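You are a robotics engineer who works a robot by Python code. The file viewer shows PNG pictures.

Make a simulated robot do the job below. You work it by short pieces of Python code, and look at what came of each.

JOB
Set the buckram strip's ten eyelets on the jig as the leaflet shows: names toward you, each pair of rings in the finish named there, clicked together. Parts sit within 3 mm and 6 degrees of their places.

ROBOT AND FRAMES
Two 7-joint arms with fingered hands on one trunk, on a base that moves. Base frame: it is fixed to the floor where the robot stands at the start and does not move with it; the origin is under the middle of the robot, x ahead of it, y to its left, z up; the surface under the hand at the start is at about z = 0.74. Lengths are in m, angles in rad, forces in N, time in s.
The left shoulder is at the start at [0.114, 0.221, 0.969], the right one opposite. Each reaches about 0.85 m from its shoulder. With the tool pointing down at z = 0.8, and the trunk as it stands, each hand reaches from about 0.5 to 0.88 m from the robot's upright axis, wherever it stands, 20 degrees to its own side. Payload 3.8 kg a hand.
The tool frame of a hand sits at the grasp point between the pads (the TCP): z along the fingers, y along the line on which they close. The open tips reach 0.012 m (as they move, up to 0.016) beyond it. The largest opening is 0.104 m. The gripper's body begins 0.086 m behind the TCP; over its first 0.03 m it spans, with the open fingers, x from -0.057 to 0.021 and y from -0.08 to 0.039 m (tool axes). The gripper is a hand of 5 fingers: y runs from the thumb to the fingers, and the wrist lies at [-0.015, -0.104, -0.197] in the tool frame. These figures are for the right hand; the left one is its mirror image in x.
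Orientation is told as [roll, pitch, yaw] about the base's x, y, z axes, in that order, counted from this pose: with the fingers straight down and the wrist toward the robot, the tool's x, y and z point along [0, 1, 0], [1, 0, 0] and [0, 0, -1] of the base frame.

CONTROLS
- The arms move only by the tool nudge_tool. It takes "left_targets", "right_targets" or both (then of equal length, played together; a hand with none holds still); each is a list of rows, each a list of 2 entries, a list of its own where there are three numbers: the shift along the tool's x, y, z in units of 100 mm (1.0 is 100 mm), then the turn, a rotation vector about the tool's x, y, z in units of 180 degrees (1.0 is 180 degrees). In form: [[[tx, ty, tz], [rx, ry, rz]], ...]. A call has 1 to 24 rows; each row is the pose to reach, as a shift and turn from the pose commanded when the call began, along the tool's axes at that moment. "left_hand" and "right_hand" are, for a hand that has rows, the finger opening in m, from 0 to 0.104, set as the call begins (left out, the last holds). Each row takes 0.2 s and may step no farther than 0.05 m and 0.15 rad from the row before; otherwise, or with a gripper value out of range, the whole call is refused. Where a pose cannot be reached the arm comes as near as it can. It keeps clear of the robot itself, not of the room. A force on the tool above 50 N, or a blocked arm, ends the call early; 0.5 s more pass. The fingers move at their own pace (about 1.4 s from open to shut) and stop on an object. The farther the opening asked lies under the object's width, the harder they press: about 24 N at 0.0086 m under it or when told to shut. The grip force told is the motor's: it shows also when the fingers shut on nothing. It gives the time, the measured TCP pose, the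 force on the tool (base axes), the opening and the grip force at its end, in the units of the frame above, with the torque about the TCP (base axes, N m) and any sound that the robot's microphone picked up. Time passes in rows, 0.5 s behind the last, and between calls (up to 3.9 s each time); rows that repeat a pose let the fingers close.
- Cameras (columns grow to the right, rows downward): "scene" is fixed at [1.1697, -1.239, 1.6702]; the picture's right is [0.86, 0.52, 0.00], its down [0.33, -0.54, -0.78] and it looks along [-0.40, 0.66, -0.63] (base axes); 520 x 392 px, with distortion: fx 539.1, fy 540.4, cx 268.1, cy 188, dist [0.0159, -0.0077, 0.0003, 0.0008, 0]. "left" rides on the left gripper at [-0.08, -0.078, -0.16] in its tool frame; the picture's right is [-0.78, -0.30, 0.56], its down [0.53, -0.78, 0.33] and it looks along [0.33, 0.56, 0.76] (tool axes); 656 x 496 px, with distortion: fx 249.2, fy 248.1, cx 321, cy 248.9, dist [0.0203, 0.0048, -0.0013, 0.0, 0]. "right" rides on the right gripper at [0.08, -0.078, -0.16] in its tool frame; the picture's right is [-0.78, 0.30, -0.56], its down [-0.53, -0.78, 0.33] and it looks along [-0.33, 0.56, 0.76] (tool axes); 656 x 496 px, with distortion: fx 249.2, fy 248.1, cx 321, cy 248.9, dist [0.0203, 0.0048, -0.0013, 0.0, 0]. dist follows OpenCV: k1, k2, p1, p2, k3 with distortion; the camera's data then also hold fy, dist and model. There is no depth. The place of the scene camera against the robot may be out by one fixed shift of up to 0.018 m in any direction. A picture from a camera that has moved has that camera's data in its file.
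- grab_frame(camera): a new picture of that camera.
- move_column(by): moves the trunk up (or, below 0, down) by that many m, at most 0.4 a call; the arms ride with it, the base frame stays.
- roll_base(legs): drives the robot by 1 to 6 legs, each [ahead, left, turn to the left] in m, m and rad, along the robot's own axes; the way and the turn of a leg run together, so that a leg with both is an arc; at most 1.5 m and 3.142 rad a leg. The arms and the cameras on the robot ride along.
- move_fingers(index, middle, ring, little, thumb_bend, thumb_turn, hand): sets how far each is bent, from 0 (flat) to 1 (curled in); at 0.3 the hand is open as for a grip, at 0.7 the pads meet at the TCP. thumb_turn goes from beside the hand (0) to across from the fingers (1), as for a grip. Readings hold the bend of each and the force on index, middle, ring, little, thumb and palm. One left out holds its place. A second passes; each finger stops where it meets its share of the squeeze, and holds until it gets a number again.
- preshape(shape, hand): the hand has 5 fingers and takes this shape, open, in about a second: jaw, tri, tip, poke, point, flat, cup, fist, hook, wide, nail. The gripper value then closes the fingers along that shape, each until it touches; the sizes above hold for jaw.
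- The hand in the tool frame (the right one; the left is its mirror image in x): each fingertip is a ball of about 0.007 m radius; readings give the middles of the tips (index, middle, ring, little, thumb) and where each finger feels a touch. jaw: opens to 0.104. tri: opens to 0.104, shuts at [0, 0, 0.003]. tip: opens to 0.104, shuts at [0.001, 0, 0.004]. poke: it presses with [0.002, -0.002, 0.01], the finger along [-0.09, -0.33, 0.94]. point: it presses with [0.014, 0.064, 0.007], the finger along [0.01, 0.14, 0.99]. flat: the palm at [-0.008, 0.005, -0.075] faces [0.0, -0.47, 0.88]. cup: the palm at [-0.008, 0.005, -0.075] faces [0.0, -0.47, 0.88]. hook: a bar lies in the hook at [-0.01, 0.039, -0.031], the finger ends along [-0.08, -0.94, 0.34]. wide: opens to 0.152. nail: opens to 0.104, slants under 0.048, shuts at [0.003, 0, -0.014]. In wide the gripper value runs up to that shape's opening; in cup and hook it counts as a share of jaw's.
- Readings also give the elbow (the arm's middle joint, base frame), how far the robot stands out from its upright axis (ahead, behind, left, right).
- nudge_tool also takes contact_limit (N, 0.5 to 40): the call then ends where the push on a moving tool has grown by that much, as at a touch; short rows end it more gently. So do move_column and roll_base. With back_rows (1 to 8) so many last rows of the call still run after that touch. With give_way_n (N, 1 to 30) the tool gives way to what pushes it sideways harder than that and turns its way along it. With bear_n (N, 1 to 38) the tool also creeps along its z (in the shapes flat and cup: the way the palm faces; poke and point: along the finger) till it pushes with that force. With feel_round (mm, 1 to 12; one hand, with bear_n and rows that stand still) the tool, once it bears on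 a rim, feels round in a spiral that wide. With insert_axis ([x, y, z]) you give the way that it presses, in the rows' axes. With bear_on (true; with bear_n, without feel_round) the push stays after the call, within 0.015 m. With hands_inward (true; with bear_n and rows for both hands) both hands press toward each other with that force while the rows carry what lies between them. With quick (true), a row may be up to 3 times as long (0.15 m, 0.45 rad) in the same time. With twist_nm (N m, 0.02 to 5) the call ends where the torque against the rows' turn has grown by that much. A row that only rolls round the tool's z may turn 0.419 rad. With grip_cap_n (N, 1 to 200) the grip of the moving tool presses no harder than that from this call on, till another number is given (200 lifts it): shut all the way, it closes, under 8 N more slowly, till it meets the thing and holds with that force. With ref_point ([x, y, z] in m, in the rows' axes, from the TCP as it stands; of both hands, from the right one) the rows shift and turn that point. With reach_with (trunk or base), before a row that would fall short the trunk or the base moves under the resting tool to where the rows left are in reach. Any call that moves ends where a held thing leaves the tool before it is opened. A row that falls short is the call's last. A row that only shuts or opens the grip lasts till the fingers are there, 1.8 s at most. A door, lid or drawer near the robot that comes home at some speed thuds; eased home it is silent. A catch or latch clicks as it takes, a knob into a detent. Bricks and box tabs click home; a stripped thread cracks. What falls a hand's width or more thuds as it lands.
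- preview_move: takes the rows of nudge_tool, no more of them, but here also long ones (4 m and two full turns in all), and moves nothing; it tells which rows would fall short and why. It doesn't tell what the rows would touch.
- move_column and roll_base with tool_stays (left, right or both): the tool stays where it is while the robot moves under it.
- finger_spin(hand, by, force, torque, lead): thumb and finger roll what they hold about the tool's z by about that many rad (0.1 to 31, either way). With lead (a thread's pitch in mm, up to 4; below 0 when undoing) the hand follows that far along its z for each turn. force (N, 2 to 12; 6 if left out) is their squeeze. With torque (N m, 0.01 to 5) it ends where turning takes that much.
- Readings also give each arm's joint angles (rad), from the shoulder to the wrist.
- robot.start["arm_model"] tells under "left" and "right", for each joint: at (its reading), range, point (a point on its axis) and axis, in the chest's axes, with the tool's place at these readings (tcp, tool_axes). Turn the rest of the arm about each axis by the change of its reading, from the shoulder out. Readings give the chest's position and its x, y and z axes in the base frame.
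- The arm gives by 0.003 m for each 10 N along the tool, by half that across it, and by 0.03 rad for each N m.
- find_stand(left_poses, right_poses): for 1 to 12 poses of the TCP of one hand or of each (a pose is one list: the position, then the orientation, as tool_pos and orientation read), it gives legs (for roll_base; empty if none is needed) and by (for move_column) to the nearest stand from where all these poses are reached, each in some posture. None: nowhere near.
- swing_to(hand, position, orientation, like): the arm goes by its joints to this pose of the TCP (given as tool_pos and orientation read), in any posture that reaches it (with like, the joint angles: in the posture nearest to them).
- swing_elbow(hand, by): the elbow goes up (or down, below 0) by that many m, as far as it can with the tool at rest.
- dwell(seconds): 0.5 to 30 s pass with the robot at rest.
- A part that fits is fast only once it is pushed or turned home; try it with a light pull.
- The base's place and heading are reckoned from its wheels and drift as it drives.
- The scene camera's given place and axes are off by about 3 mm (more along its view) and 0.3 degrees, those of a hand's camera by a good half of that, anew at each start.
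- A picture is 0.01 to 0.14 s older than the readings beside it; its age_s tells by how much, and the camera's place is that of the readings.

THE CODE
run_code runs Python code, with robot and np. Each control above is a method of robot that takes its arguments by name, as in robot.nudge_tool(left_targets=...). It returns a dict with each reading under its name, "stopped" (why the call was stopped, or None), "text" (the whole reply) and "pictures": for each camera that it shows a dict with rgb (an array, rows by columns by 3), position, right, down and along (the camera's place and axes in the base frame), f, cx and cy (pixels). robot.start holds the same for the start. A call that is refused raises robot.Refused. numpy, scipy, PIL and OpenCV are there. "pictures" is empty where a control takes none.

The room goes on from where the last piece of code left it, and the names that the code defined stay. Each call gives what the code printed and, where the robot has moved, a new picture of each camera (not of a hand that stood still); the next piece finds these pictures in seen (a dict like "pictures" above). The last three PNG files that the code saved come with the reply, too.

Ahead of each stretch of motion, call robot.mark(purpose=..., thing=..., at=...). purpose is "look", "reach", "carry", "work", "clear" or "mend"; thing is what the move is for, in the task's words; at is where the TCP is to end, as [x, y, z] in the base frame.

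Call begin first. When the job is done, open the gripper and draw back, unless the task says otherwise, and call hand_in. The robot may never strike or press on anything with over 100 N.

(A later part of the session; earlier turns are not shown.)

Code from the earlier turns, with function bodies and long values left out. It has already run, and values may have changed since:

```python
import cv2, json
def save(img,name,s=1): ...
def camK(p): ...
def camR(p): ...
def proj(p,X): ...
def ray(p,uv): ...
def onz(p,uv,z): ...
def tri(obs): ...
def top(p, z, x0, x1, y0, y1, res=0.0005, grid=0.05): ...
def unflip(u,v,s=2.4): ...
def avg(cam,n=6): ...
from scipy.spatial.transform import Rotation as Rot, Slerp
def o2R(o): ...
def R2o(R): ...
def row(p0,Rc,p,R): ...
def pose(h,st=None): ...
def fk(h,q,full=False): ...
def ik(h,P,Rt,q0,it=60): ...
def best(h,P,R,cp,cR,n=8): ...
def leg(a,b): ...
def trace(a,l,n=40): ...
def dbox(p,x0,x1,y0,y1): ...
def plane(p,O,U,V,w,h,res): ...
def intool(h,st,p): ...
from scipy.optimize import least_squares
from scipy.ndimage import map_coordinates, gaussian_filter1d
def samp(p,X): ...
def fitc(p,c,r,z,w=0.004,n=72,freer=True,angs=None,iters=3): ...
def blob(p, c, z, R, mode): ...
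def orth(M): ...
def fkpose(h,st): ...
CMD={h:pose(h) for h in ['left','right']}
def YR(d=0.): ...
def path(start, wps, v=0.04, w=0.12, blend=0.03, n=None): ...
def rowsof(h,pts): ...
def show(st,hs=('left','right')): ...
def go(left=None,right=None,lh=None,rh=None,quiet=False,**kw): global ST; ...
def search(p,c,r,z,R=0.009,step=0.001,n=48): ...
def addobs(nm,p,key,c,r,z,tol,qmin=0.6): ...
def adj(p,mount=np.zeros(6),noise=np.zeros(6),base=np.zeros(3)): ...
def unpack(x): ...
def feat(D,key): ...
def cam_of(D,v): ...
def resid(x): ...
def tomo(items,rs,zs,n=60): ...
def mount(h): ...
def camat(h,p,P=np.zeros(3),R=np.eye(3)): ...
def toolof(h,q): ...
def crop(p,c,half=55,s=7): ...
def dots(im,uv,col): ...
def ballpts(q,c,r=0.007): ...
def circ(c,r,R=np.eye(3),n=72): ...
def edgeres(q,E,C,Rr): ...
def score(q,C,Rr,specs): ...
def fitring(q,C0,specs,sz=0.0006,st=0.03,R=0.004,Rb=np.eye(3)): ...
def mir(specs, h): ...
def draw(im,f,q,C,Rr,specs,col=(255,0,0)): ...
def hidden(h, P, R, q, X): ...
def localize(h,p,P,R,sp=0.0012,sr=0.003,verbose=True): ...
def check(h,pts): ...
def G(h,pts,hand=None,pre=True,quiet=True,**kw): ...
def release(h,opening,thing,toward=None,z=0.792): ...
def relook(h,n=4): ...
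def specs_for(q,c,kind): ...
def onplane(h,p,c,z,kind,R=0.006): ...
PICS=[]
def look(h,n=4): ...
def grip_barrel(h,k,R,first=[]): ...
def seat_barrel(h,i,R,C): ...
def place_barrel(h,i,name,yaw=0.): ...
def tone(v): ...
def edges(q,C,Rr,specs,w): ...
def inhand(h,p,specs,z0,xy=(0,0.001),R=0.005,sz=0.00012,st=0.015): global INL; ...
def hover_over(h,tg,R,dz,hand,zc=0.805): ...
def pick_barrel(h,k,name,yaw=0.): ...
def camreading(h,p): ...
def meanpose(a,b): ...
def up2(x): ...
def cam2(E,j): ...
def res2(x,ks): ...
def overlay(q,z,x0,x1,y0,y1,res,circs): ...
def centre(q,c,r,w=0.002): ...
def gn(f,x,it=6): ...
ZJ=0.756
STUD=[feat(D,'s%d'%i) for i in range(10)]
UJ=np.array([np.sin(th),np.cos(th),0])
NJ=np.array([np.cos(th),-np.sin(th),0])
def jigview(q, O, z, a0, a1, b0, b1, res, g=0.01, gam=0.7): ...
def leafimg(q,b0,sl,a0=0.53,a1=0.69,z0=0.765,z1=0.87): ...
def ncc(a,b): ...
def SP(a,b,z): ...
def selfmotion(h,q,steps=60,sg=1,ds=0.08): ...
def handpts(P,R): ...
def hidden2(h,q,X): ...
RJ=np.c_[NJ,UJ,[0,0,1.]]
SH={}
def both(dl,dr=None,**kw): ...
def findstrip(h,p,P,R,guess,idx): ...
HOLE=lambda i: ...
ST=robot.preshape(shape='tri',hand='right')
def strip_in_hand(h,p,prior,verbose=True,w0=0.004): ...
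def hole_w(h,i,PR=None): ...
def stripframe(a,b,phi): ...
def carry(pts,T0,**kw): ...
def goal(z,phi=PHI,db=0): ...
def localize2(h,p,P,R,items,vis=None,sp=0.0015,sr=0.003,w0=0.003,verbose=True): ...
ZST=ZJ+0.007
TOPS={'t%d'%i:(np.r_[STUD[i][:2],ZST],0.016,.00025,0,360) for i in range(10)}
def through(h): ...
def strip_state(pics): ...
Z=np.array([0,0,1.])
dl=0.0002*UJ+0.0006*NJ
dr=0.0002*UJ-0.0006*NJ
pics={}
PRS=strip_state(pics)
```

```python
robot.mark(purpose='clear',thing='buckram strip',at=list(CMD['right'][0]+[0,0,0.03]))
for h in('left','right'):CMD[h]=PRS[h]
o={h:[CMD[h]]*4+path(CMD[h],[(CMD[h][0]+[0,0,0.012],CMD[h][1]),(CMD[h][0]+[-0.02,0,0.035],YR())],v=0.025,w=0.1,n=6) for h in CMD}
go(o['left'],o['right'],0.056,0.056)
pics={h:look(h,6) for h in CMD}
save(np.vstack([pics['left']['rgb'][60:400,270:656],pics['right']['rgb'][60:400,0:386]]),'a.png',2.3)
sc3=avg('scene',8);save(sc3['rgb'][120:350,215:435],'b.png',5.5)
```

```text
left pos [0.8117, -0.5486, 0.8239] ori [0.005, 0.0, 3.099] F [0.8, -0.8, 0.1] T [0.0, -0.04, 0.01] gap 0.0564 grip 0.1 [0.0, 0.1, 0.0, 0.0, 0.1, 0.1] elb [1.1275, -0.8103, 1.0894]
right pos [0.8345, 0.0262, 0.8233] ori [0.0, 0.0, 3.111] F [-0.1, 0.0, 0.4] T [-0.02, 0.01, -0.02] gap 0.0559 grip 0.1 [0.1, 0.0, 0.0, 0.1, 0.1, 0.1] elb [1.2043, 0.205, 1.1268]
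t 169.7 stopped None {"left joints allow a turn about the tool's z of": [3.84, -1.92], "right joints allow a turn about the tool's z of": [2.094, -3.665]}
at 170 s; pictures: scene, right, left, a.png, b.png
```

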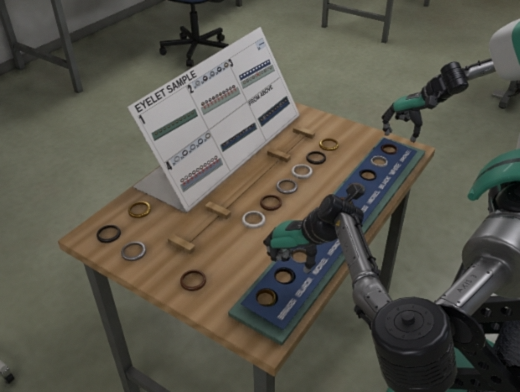

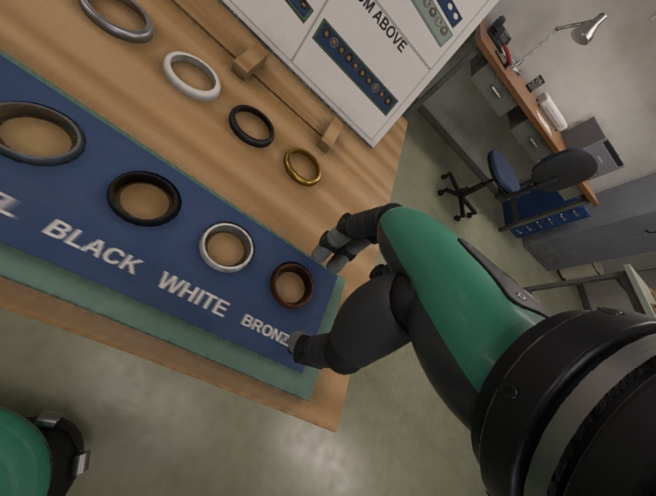

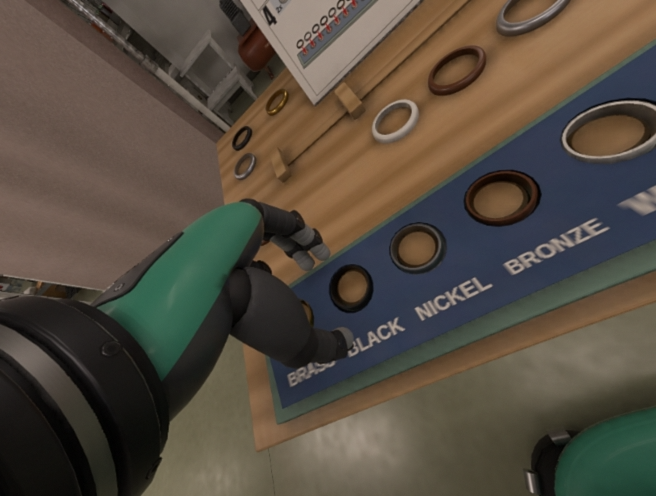

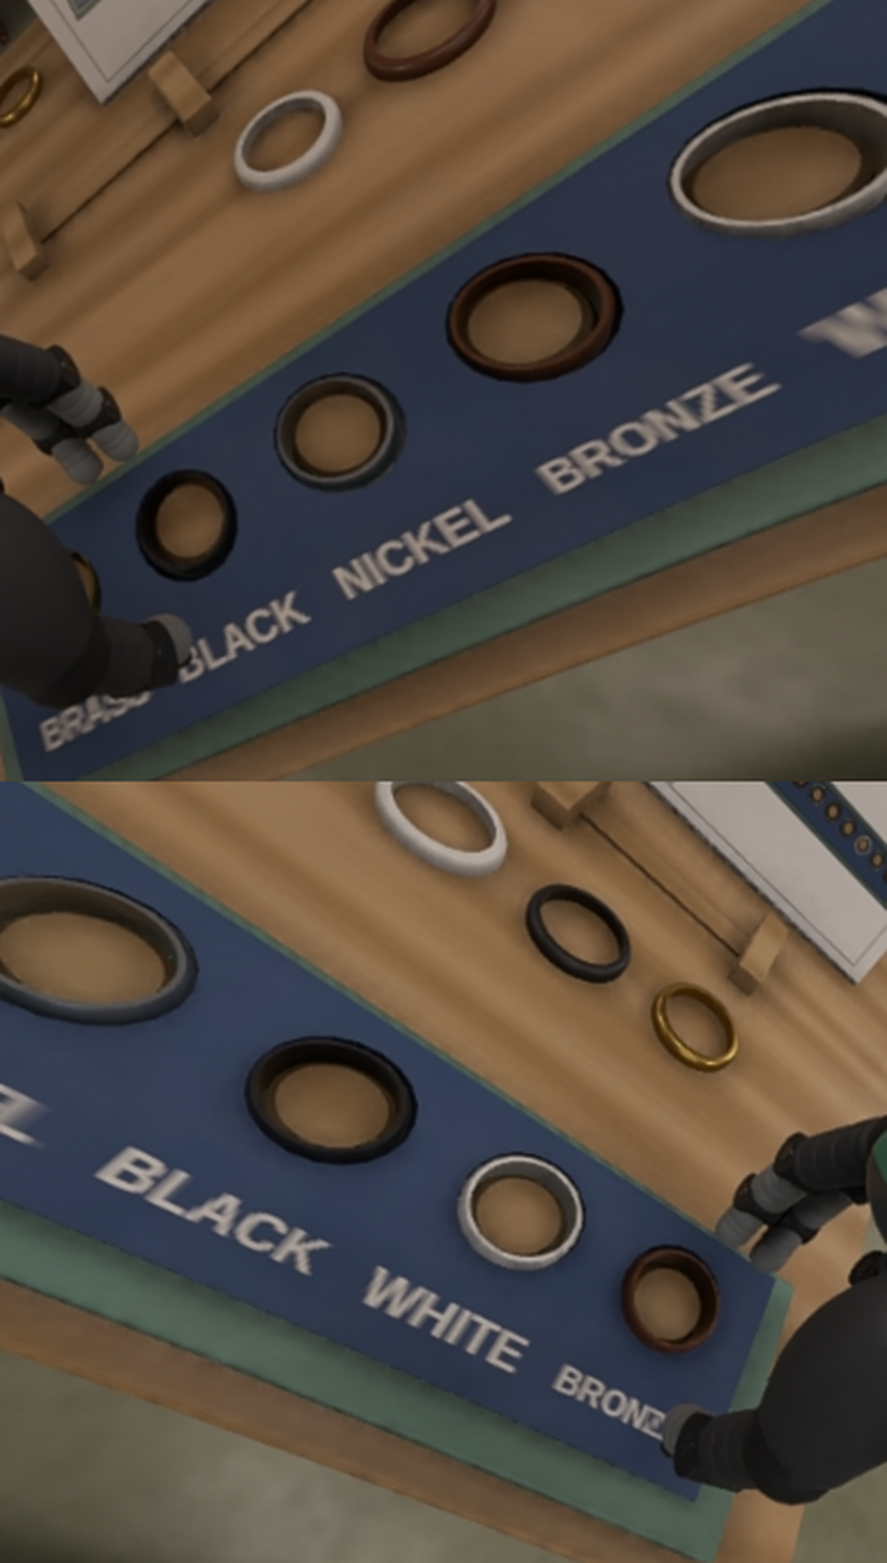

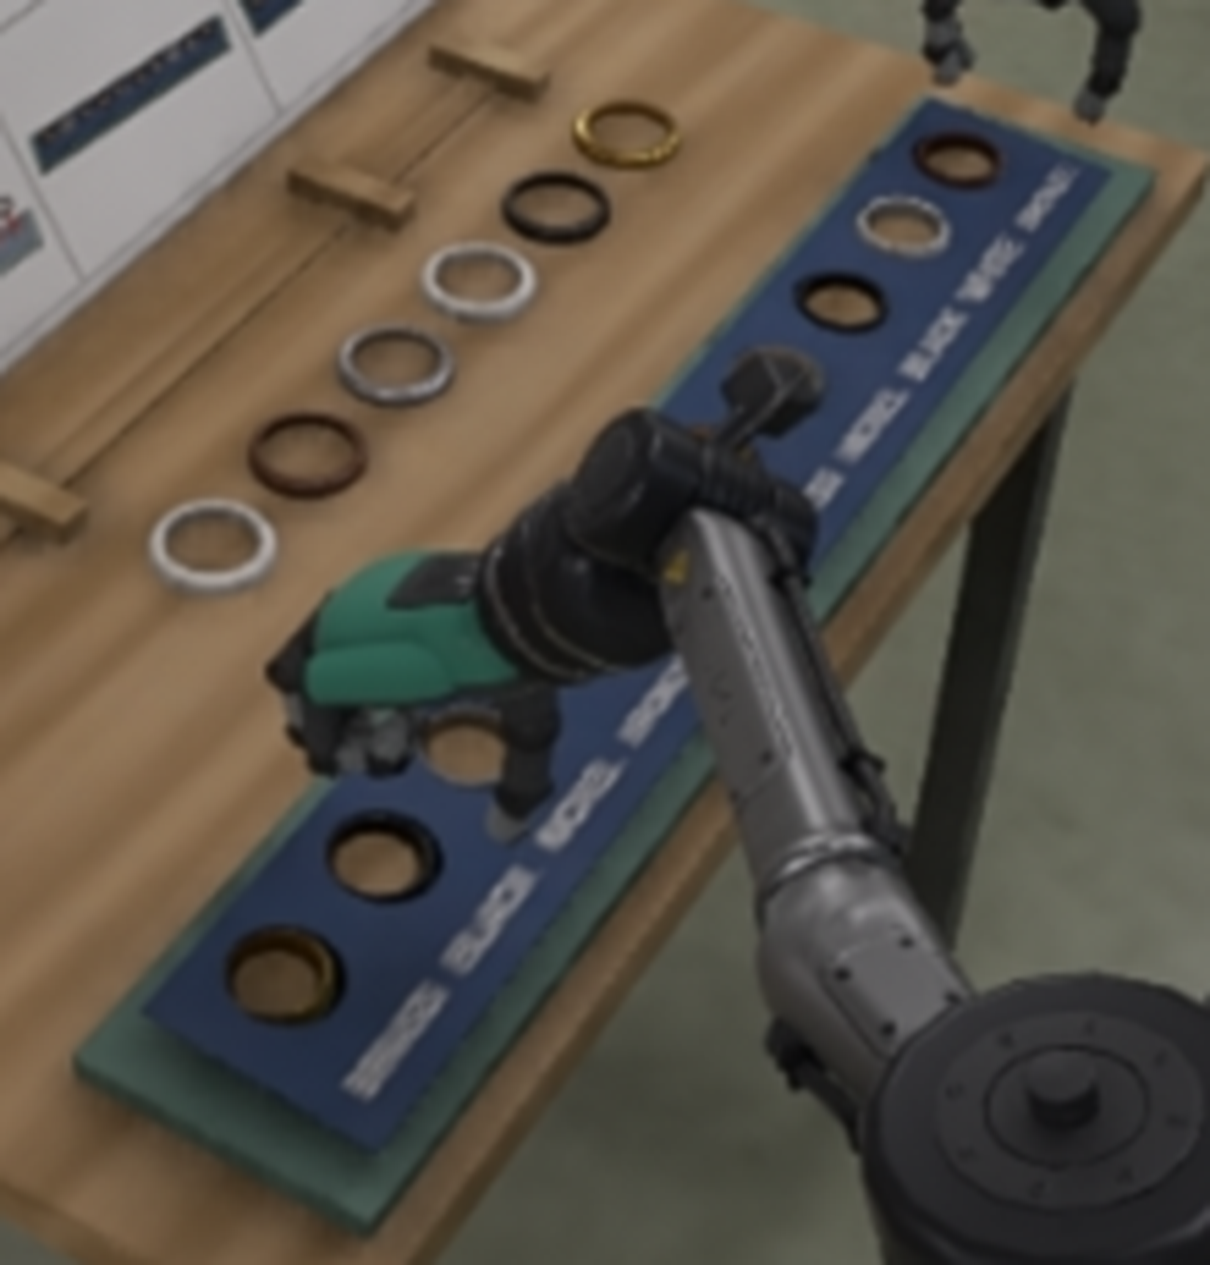

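```python
TEX={}
for h,k in(('left',-4),('right',-3)):
    assert PICS[k][0]==h
    q=camat(h,PICS[k][1]);O,Rs=SH[h];a0,a1=(0.105,0.27) if h=='left' else (0.40,0.61)
    a=np.arange(a0,a1,0.0005);b=np.arange(0.036,0.064,0.0005);Lc=np.stack(list(np.meshgrid(b,a,indexing='ij'))+[np.zeros((len(b),len(a)))],-1)
    TEX[h]=(Lc,samp(q,O+Lc@Rs.T)[0][...,0])
def lineedges(q,O,Rs,b,a0,a1,w,z=0):
    a=np.arange(a0,a1,0.003);bs=np.arange(b-w,b+w,0.0001);X=O+np.stack([bs[None]+0*a[:,None],a[:,None]+0*bs[None],z+0*(a[:,None]+bs[None])],-1)@Rs.T
    v,ok=samp(q,X);g=np.abs(gaussian_filter1d(v[...,1]-v[...,2],3,axis=1,order=1,mode='nearest'));i=g.argmax(1);good=ok.all(1)&(i>0)&(i<len(bs)-1)
    d=X[np.arange(len(a)),i][good]-q['position'];return d/np.linalg.norm(d,axis=1,keepdims=True)
def fitstrip(h,q,z0=0.764):
    Lc,T=TEX[h];am=Lc[0,:,1].mean();c0=np.r_[(STUD[0]+UJ*am)[:2],z0]
    def mk(x):
        R=Rot.from_rotvec(x[3:]).as_matrix()@RJ;return c0+x[:3]-R[:,1]*am,R
    nz=lambda v:(v-v.mean())/v.std()
    def photo(x,s):
        O,R=mk(x);return nz(cv2.GaussianBlur(samp(q,O+Lc@R.T)[0][...,0],(0,0),s))-nz(cv2.GaussianBlur(T,(0,0),s))
    x=min([np.array([dx,0,dz,0,0,0]) for dx in(-.002,0,.002) for dz in np.arange(-.006,.012,.002)],key=lambda x:(photo(x,3)**2).mean())
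    for s,w in((3,.005),(2,.003),(1.5,.0015)):
        O,R=mk(x);EE=[(b,lineedges(q,O,R,b,Lc[0,0,1],Lc[0,-1,1],w)) for b in(-0.0357,0.070)]
        def res(x):
            O,R=mk(x);r=[photo(x,s)[::3,::3].ravel()*0.8]
            for b,d in EE:
                o=(q['position']-O)@R;dl=d@R;r.append(((o+dl*(-o[2]/dl[:,2])[:,None])[:,0]-b)/0.0005)
            return np.concatenate(r+[x[3:]/0.2])
        for _ in range(4):
            r=res(x);st_=np.r_[[2e-4]*3,[3e-3]*3];J=np.stack([(res(x+e*st_)-res(x-e*st_))/(2*(e@st_)) for e in np.eye(6)],1);wt=1/np.sqrt(1+r*r/2)
            x=x-np.linalg.lstsq(J*wt[:,None],r*wt,rcond=None)[0]
    O,R=mk(x);print(' strip',h,'along %.1f toward %.1f z %.1f'%(x[:3]@UJ*1e3,x[:3]@NJ*1e3,(z0+x[2])*1e3),'near edge z %.1f far edge z %.1f'%((z0+x[2]+R[2,0]*0.07)*1e3,(z0+x[2]-R[2,0]*0.0357)*1e3),'slope along %.1f'%(R[2,1]*1e3),'fit %.2f'%np.sqrt((photo(x,1.5)**2).mean()))
    return O,R
for h in CMD:
    CMD[h]=localize2(h,pics[h],*meanpose(pose(h),camreading(h,pics[h])),TOPS);fitstrip(h,camat(h,pics[h],*CMD[h]))
```

```text
loc left [-0.3 -0.3  0.7  0.5 -0.1  0.2] [('t2', 90), ('t3', 90), ('t4', 84)] inl 0.96
 strip left along 0.2 toward 2.7 z 770.0 near edge z 763.0 far edge z 773.6 slope along -9.0 fit 0.13
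 loc right [ 0.4 -0.2  0.4 -0.1 -0.7  1.1] [('t6', 59), ('t7', 90), ('t8', 78)] inl 0.90
 strip right along -0.3 toward -1.0 z 766.5 near edge z 758.9 far edge z 770.4 slope along -4.9 fit 0.52
at 170 s; pictures: none, as the robot has not moved
```

```python
def fitstrip(h,q,z0=0.764):
    Lc,T=TEX[h];am=Lc[0,:,1].mean();c0=np.r_[(STUD[0]+UJ*am)[:2],z0]
    def mk(x):
        R=Rot.from_rotvec(x[3:]).as_matrix()@RJ;return c0+x[:3]-R[:,1]*am,R
    nz=lambda v:(v-v.mean())/v.std()
    def photo(x,s):
        O,R=mk(x);return nz(cv2.GaussianBlur(samp(q,O+Lc@R.T)[0][...,0],(0,0),s))-nz(cv2.GaussianBlur(T,(0,0),s))
    x=min([np.array([dx,dy,dz,0,0,0]) for dx in np.arange(-.004,.006,.001) for dy in(-.001,0,.001) for dz in np.arange(-.008,.012,.001)],key=lambda x:(photo(x,1.5)**2).mean())
    for s,w in((1.5,.005),(1.5,.003),(1.5,.0015)):
        O,R=mk(x);EE=[(b,lineedges(q,O,R,b,Lc[0,0,1],Lc[0,-1,1],w*(1.5 if b<0 else 1))) for b in(-0.0357,0.070)]
        def res(x):
            O,R=mk(x);r=[photo(x,s)[::3,::3].ravel()*0.8]
            for b,d in EE:
                o=(q['position']-O)@R;dl=d@R;r.append(((o+dl*(-o[2]/dl[:,2])[:,None])[:,0]-b)/0.0005)
            return np.concatenate(r+[x[3:]/0.2])
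        for _ in range(5):
            r=res(x);st_=np.r_[[2e-4]*3,[3e-3]*3];J=np.stack([(res(x+e*st_)-res(x-e*st_))/(2*(e@st_)) for e in np.eye(6)],1);wt=1/np.sqrt(1+r*r/2)
            x=x-np.linalg.lstsq(J*wt[:,None],r*wt,rcond=None)[0]
    O,R=mk(x);print(' strip',h,'along %.1f toward %.1f z %.1f'%(x[:3]@UJ*1e3,x[:3]@NJ*1e3,(z0+x[2])*1e3),'near edge z %.1f far edge z %.1f'%((z0+x[2]+R[2,0]*0.07)*1e3,(z0+x[2]-R[2,0]*0.0357)*1e3),'slope along %.1f'%(R[2,1]*1e3),'fit %.2f'%np.sqrt((photo(x,1.5)**2).mean()))
    return O,R
ims=[]
for h in CMD:
    q=camat(h,pics[h],*CMD[h]);O,R=fitstrip(h,q)
    for i in((2,3,4) if h=='left' else (6,7,8)):
        im,f=crop(q,proj(q,STUD[i]+[0,0,0.01]),50,5);dots(im,f(proj(q,circ(O+R[:,1]*0.072*i,0.024,R,n=40))),(255,0,0));dots(im,f(proj(q,circ(np.r_[STUD[i][:2],ZJ+0.0135],0.021,n=40))),(0,255,0));ims.append(im)
save(np.vstack([np.hstack(ims[:3]),np.hstack(ims[3:])]),'a.png')
```

```text
strip left along 0.2 toward 2.7 z 770.0 near edge z 763.0 far edge z 773.7 slope along -8.1 fit 0.13
 strip right along -0.3 toward -1.0 z 766.5 near edge z 759.0 far edge z 770.4 slope along -3.8 fit 0.52
at 170 s; pictures: a.png
```

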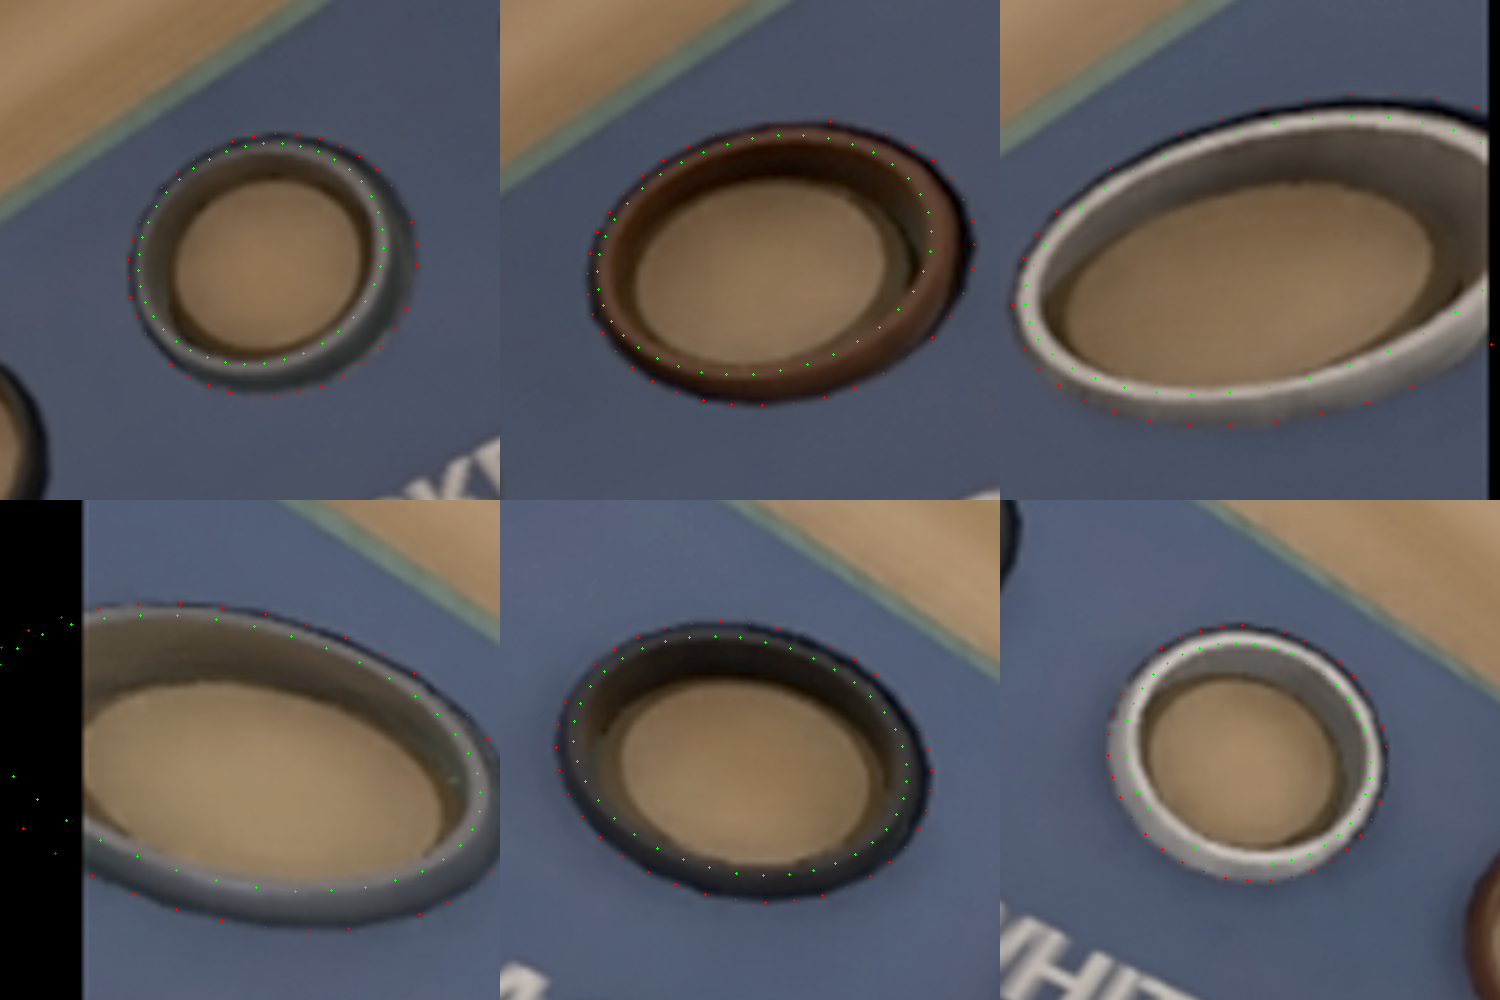

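```python
S0=STUD[0]
def JP(a,b,z): return np.r_[(S0+a*UJ+b*NJ)[:2],z]
Rp=Rot.from_rotvec(UJ*np.radians(15)).as_matrix()@YR()
TH=np.array([0,-0.0475,0.003])
def thumb_at(a,b,z): return (JP(a,b,z)-Rp@TH,Rp)
robot.mark(purpose='mend',thing='buckram strip riding on the collars',at=list(thumb_at(0.04,0.0765,0.765)[0]))
G('left',path(CMD['left'],[thumb_at(0.04,0.086,0.79),thumb_at(0.04,0.086,0.771)],v=0.025,w=0.09,blend=0.012),0.08,quiet=False)
print(ST['left_fingertips'])
p=look('left',5);CMD['left']=localize2('left',p,*CMD['left'],TOPS);q=camat('left',p,*CMD['left']);fitstrip('left',q)
tc=CMD['left'][0]+CMD['left'][1]@TH;print((tc-S0)@UJ,(tc-S0)@NJ,tc[2])
im,f=crop(q,proj(q,tc),60,7);dots(im,f(proj(q,ballpts(q,tc,0.006))),(255,0,0));save(im,'a.png')
```

```text
left pos [0.8288, -0.5811, 0.7858] ori [0.002, -0.262, 3.108] F [0.4, 0.1, 0.6] T [0.01, -0.01, 0.0] gap 0.081 grip 0.0 [0.0, 0.0, 0.0, 0.0, 0.0, 0.0] elb [1.1731, -0.8227, 1.0983]
t 171.3 stopped None {"left joints allow a turn about the tool's z of": [0.524, -1.92]}
[[-0.0089, 0.0461, 0.0037], [0.0083, 0.0465, 0.003], [0.0244, -0.007, -0.0552], [0.0368, -0.0072, -0.0621], [0.0001, -0.0481, 0.0033]]
 loc left [-0.4 -0.3  0.2  0.5  0.4  0.4] [('t1', 30), ('t2', 75), ('t3', 70)] inl 0.88
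 strip left along -0.2 toward 3.4 z 770.4 near edge z 764.1 far edge z 773.6 slope along -13.1 fit 0.62
0.039707399641941706 0.08561902869178524 0.7711866783653177
at 171 s; pictures: scene, left, a.png
```

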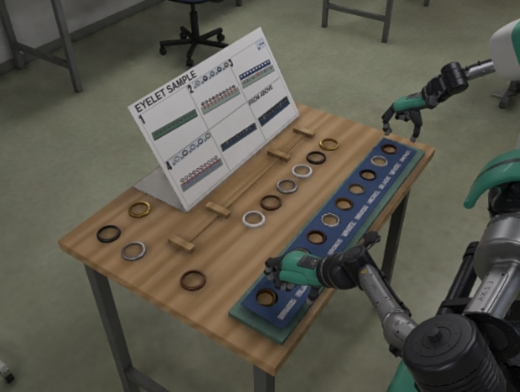

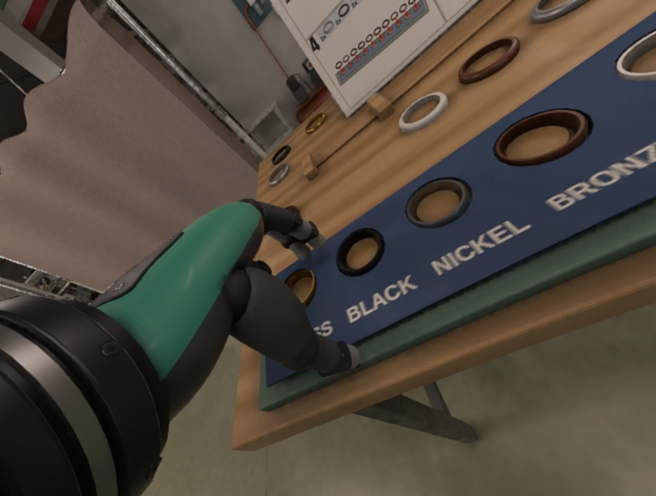

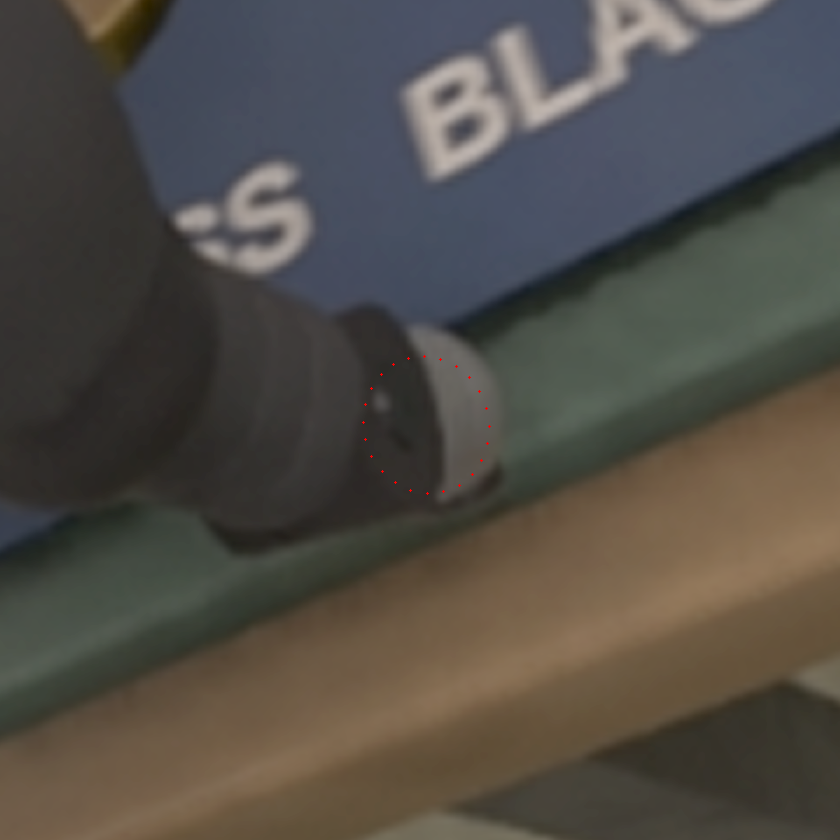

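```python
G('left',[thumb_at(0.04,b,z) for b,z in[(0.0855,0.767),(0.084,0.765),(0.082,0.765),(0.080,0.765),(0.078,0.765),(0.0768,0.765)]],contact_limit=4,quiet=False)
pics={h:look(h,5) for h in CMD}
for h in CMD:
    PR=localize2(h,pics[h],*CMD[h],TOPS);fitstrip(h,camat(h,pics[h],*PR))
save(np.vstack([pics['left']['rgb'][60:400,270:656],pics['right']['rgb'][60:400,0:386]]),'a.png',2.3)
```

```text
left pos [0.8214, -0.5801, 0.7803] ori [0.002, -0.262, 3.108] F [0.5, -0.3, -0.6] T [0.02, 0.01, 0.01] gap 0.081 grip 0.1 [0.1, 0.0, 0.0, 0.0, 0.0, 0.0] elb [1.1695, -0.8202, 1.0919]
t 172.7 stopped None {"left joints allow a turn about the tool's z of": [0.524, -1.92]}
 loc left [1.1 0.  0.2 0.6 0.2 0.2] [('t1', 29), ('t2', 77), ('t3', 67)] inl 0.90
 strip left along -1.6 toward 2.0 z 762.5 near edge z 763.5 far edge z 761.9 slope along -31.9 fit 0.69
 loc right [-0.2  0.2  0.1  0.3 -0.4  1. ] [('t6', 61), ('t7', 90), ('t8', 80)] inl 0.90
 strip right along -0.1 toward -0.9 z 769.2 near edge z 757.2 far edge z 775.3 slope along -0.4 fit 0.53
at 173 s; pictures: scene, left, a.png
```

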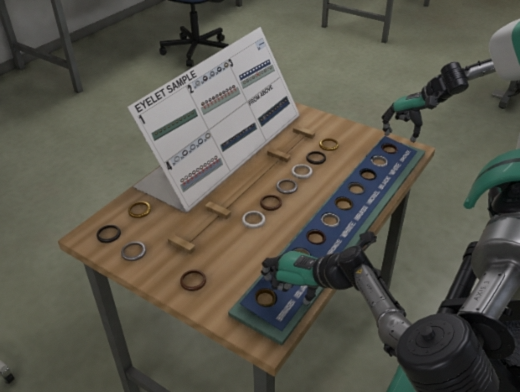

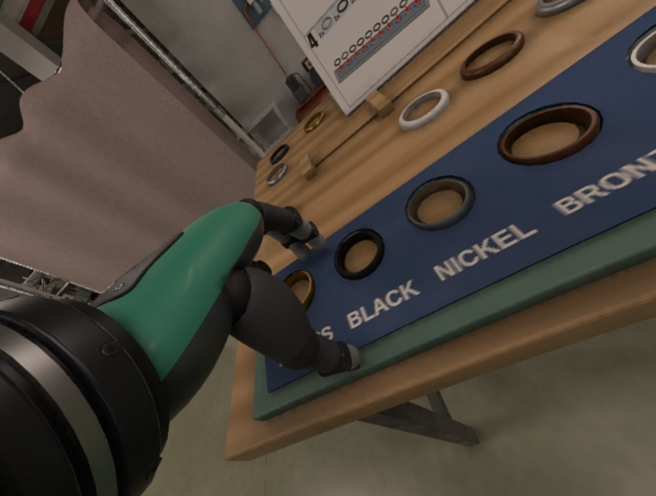

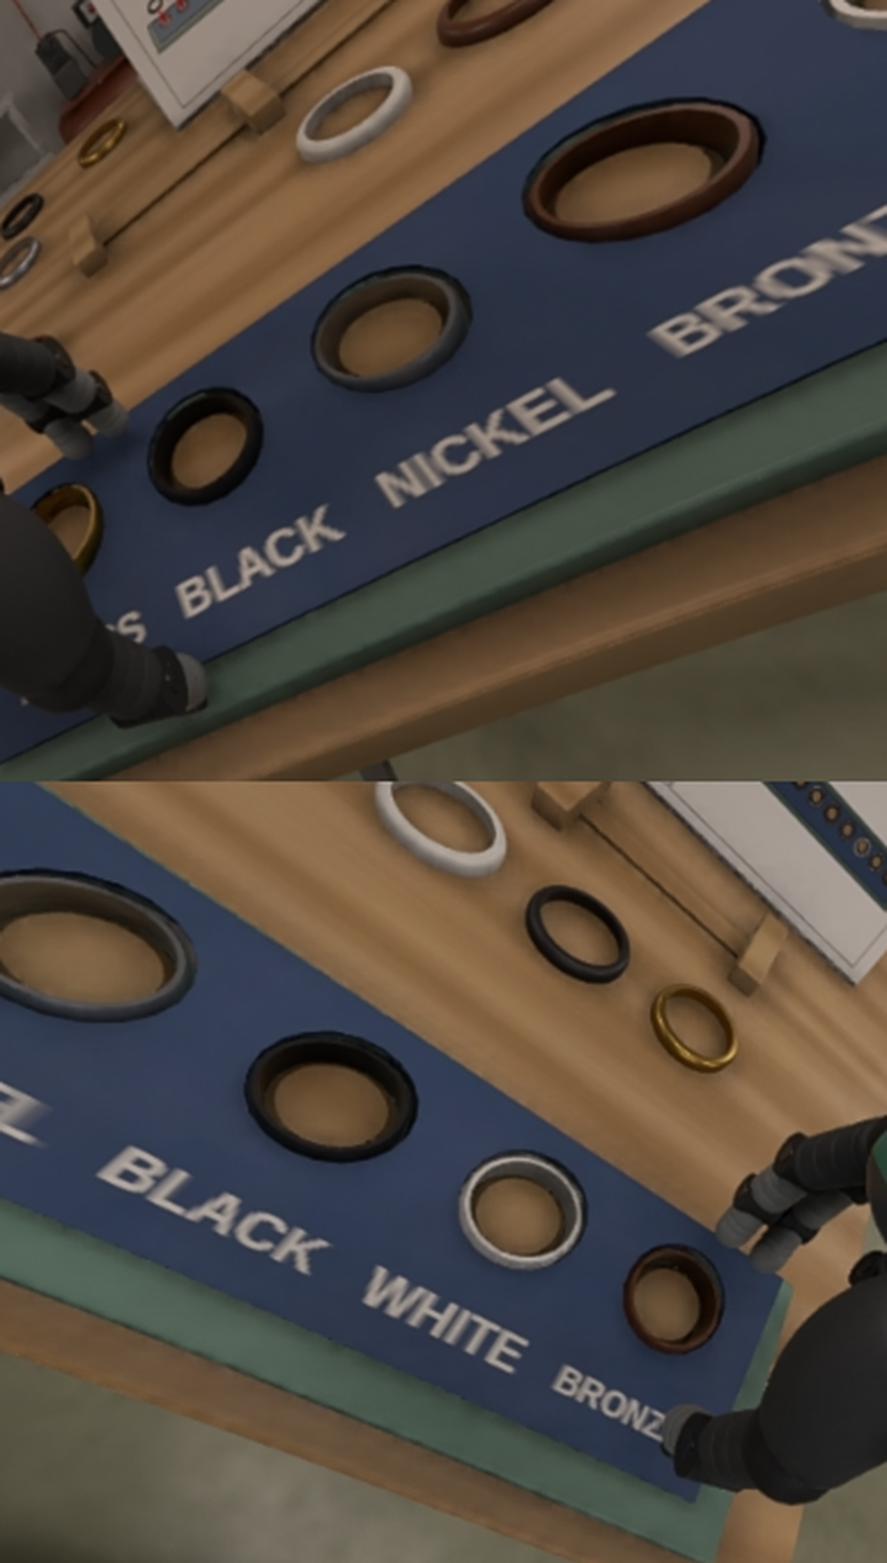

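```python
def fitstrip(h,q,z0=0.766,rng_=None):
    Lc,T=TEX[h]
    ok=samp(q,np.r_[STUD[0][:2],0.763]+Lc@RJ.T)[1];uv=proj(q,np.r_[STUD[0][:2],0.763]+Lc@RJ.T)
    col=((uv[...,0]>14)&(uv[...,0]<641)&(uv[...,1]>14)&(uv[...,1]<480)).all(0);col&=~hidden(h,0,0,q,np.r_[STUD[0][:2],0.763]+Lc[len(Lc)//2]@RJ.T)
    Lc=Lc[:,col];T=T[:,col];am=Lc[0,:,1].mean();c0=np.r_[(STUD[0]+UJ*am)[:2],z0]
    def mk(x):
        R=Rot.from_rotvec(x[3:]).as_matrix()@RJ;return c0+x[:3]-R[:,1]*am,R
    nz=lambda v:(v-v.mean())/v.std()
    def photo(x,s):
        O,R=mk(x);return nz(cv2.GaussianBlur(samp(q,O+Lc@R.T)[0][...,0],(0,0),s))-nz(cv2.GaussianBlur(T,(0,0),s))
    out=[]
    for roll in(0,0.08,0.16):
        x=min([np.r_[dx,0,dz,UJ*roll] for dx in np.arange(-.004,.006,.001) for dz in np.arange(-.008,.010,.001)],key=lambda x:(photo(x,1.5)**2).mean())
        for s,w in((1.5,.005),(1.5,.003),(1.5,.0015)):
            O,R=mk(x);EE=[(b,lineedges(q,O,R,b,Lc[0,0,1],Lc[0,-1,1],w*(1.5 if b<0 else 1))) for b in(-0.0357,0.070)]
            def res(x):
                O,R=mk(x);r=[photo(x,s)[::3,::3].ravel()*1.5]
                for b,d in EE:
                    o=(q['position']-O)@R;dl=d@R;r.append(((o+dl*(-o[2]/dl[:,2])[:,None])[:,0]-b)/(0.0005 if b<0 else 0.001))
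                return np.concatenate(r+[x[3:]/0.2])
            for _ in range(5):
                r=res(x);st_=np.r_[[2e-4]*3,[3e-3]*3];J=np.stack([(res(x+e*st_)-res(x-e*st_))/(2*(e@st_)) for e in np.eye(6)],1);wt=1/np.sqrt(1+r*r/2)
                x=x-np.linalg.lstsq(J*wt[:,None],r*wt,rcond=None)[0]
        out.append((np.log1p(res(x)**2/2).mean()+0.3*(len(EE[0][1])<20),x))
    x=min(out,key=lambda a:a[0])[1]
    O,R=mk(x);print(' strip',h,'at a=%.0f along %.1f toward %.1f z %.1f'%(am*1e3,x[:3]@UJ*1e3,x[:3]@NJ*1e3,(z0+x[2])*1e3),'near edge z %.1f far edge z %.1f'%((z0+x[2]+R[2,0]*0.07)*1e3,(z0+x[2]-R[2,0]*0.0357)*1e3),'slope along %.1f yaw %.1f'%(R[2,1]*1e3,R[:,1]@NJ*1e3),'fit %.2f'%np.sqrt((photo(x,1.5)**2).mean()))
    return O,R
ims=[]
for h in CMD:
    PR=localize2(h,pics[h],*CMD[h],TOPS);q=camat(h,pics[h],*PR);O,R=fitstrip(h,q)
    for i in((0,1,2,3) if h=='left' else (6,7,8,9)):
        im,f=crop(q,proj(q,STUD[i]+[0,0,0.01]),38,5);dots(im,f(proj(q,circ(O+R[:,1]*0.072*i,0.024,R,n=40))),(255,0,0));dots(im,f(proj(q,circ(np.r_[STUD[i][:2],ZJ+0.0135],0.021,n=40))),(0,255,0));ims.append(im)
save(np.vstack([np.hstack(ims[:4]),np.hstack(ims[4:])]),'a.png')
sc3=avg('scene',10);save((255*(sc3['rgb'][130:345,220:430]/255.)**0.7).astype(np.uint8),'b.png',6)
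```

```text
loc left [1.1 0.  0.2 0.6 0.2 0.2] [('t1', 29), ('t2', 77), ('t3', 67)] inl 0.90
 strip left at a=158 along 0.3 toward 1.3 z 769.2 near edge z 758.3 far edge z 774.8 slope along 0.6 yaw -3.6 fit 0.06
 loc right [-0.2  0.2  0.1  0.3 -0.4  1. ] [('t6', 61), ('t7', 90), ('t8', 80)] inl 0.90
 strip right at a=540 along -0.1 toward -1.0 z 769.4 near edge z 757.3 far edge z 775.5 slope along 0.3 yaw -6.9 fit 0.11
at 173 s; pictures: a.png, b.png
```

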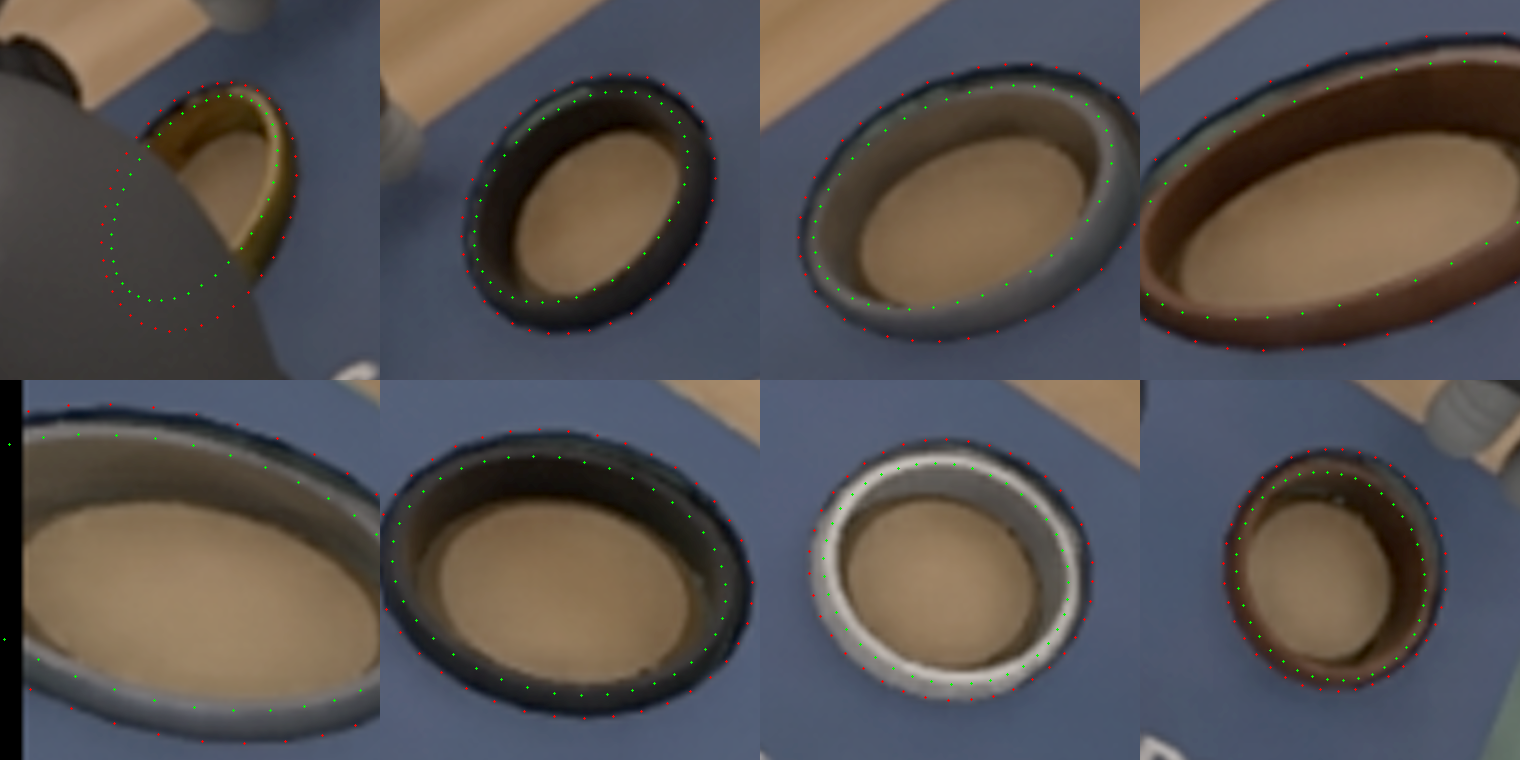

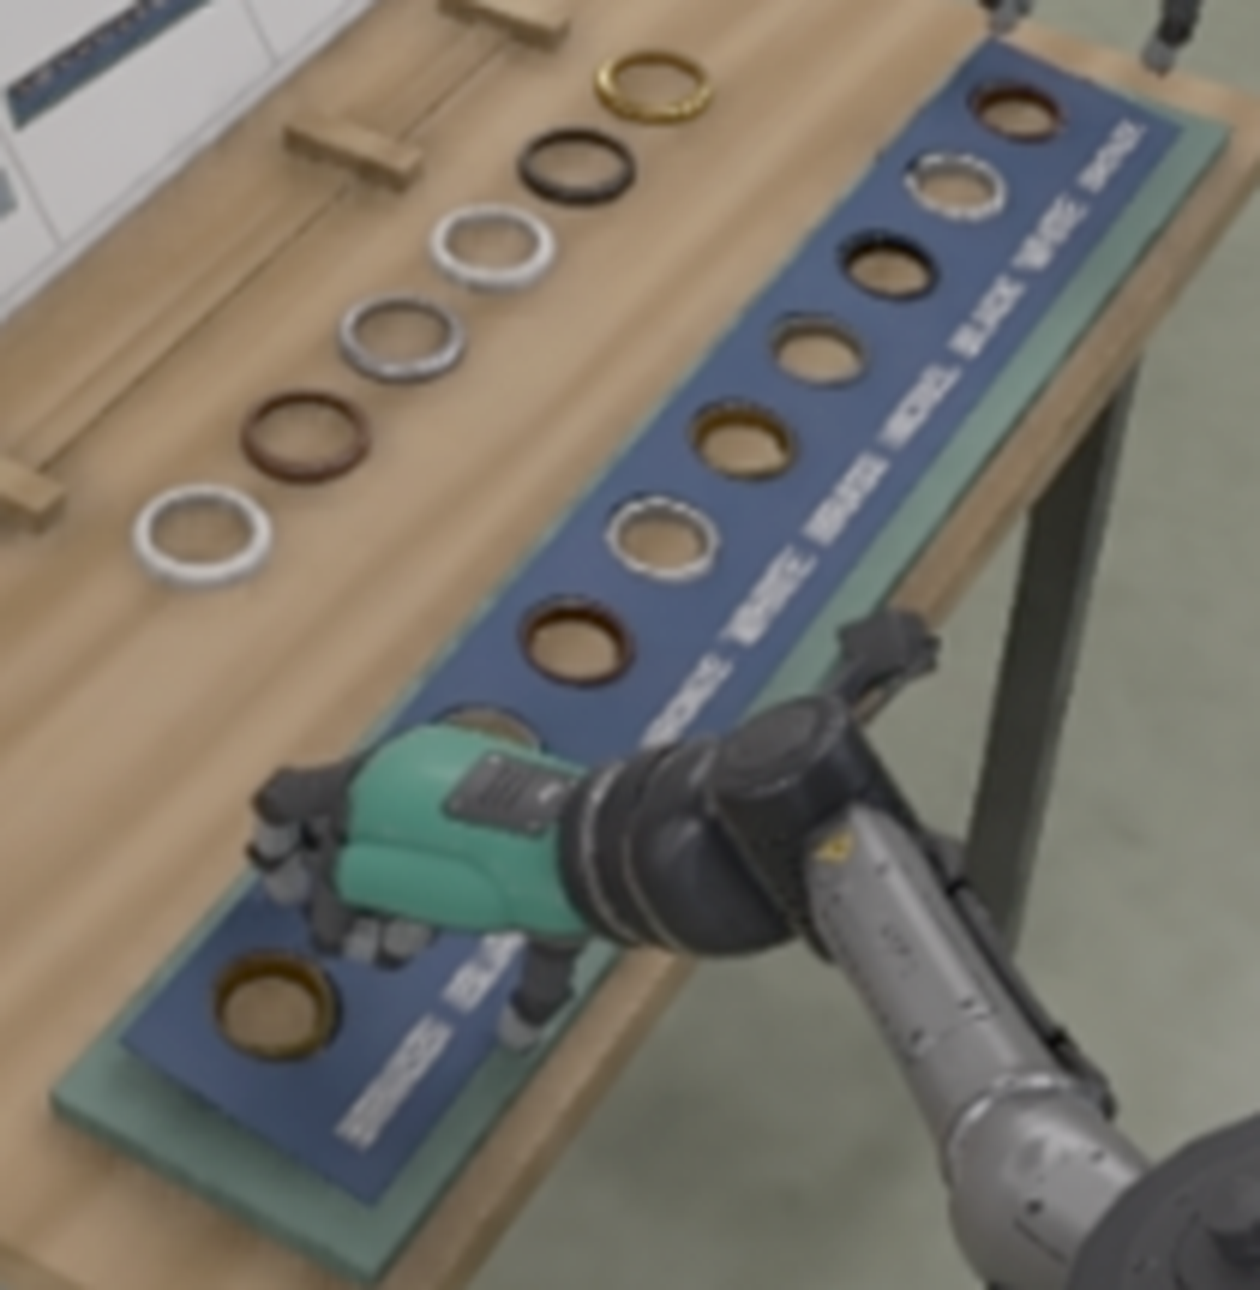

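```python
CMD['left']=localize2('left',pics['left'],*CMD['left'],TOPS,verbose=False)
robot.mark(purpose='mend',thing='buckram strip riding on the first collar',at=list(thumb_at(0.0,-0.0185,0.775)[0]))
G('left',path(CMD['left'],[thumb_at(0.036,0.075,0.79),thumb_at(0.0,-0.004,0.795),thumb_at(0.0,-0.006,0.777)],v=0.028,blend=0.012),quiet=False)
p=look('left',5);CMD['left']=localize2('left',p,*CMD['left'],TOPS);q=camat('left',p,*CMD['left'])
tc=CMD['left'][0]+CMD['left'][1]@TH;print((tc-S0)@UJ,(tc-S0)@NJ,tc[2])
im,f=crop(q,proj(q,tc),60,7);dots(im,f(proj(q,ballpts(q,tc,0.006))),(255,0,0));save(im,'a.png')
```

```text
left pos [0.7355, -0.617, 0.7915] ori [0.002, -0.26, 3.108] F [-0.3, -0.7, 0.7] T [-0.01, 0.02, -0.01] gap 0.081 grip 0.1 [0.0, 0.0, 0.0, 0.1, 0.0, 0.0] elb [1.1365, -0.813, 1.0786]
t 174.5 stopped None {"left joints allow a turn about the tool's z of": [0.349, -2.269]}
 loc left [ 0.1 -0.1 -0.9  0.3  0.6  1.6] [('t0', 64), ('t1', 90), ('t2', 60)] inl 0.96
-1.8429548749556865e-05 -0.00589048425095571 0.7760256730994821
at 175 s; pictures: scene, left, a.png
```

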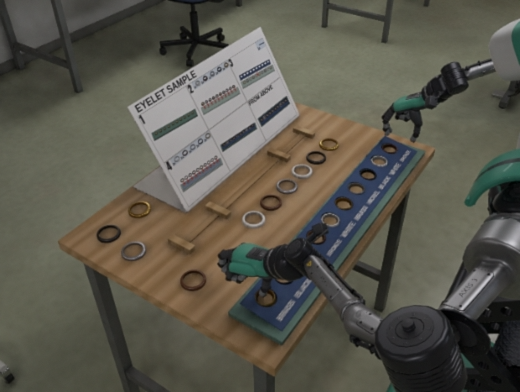

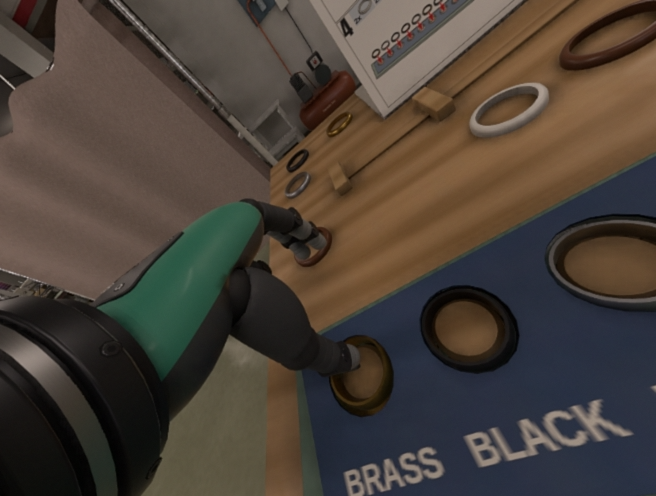

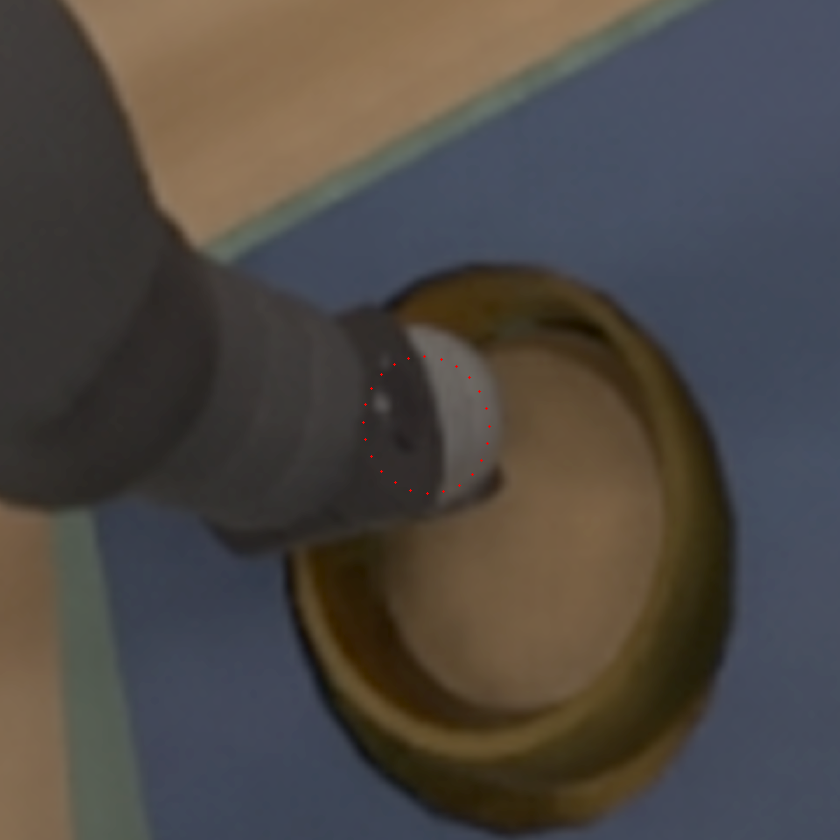

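```python
G('left',[thumb_at(0.0,b,z) for b,z in[(-0.010,0.7745),(-0.013,0.7745),(-0.015,0.7745),(-0.017,0.7745),(-0.0185,0.7745)]],contact_limit=4,quiet=False)
pics={h:look(h,5) for h in CMD}
for h in ['right']:
    PR=localize2(h,pics[h],*CMD[h],TOPS);fitstrip(h,camat(h,pics[h],*PR))
save(np.vstack([pics['left']['rgb'][180:496,270:656],pics['right']['rgb'][60:400,0:386]]),'a.png',2.3)
```

```text
left pos [0.7218, -0.6178, 0.7903] ori [0.002, -0.26, 3.109] F [0.8, -0.1, 0.9] T [-0.01, -0.05, 0.01] gap 0.081 grip 0.3 [0.1, 0.0, 0.0, 0.0, 0.3, 0.0] elb [1.1256, -0.8095, 1.0758]
t 175.9 stopped None {'left_touch': [None, None, None, None, [0.0002, -0.0478, 0.01]], "left joints allow a turn about the tool's z of": [0.349, -2.269]}
 loc right [-0.2  0.1  0.1  0.4 -0.4  0.9] [('t6', 61), ('t7', 90), ('t8', 80)] inl 0.93
 strip right at a=540 along -0.0 toward -2.0 z 762.4 near edge z 761.7 far edge z 762.8 slope along 0.9 yaw -4.4 fit 0.12
at 176 s; pictures: scene, left, a.png
```

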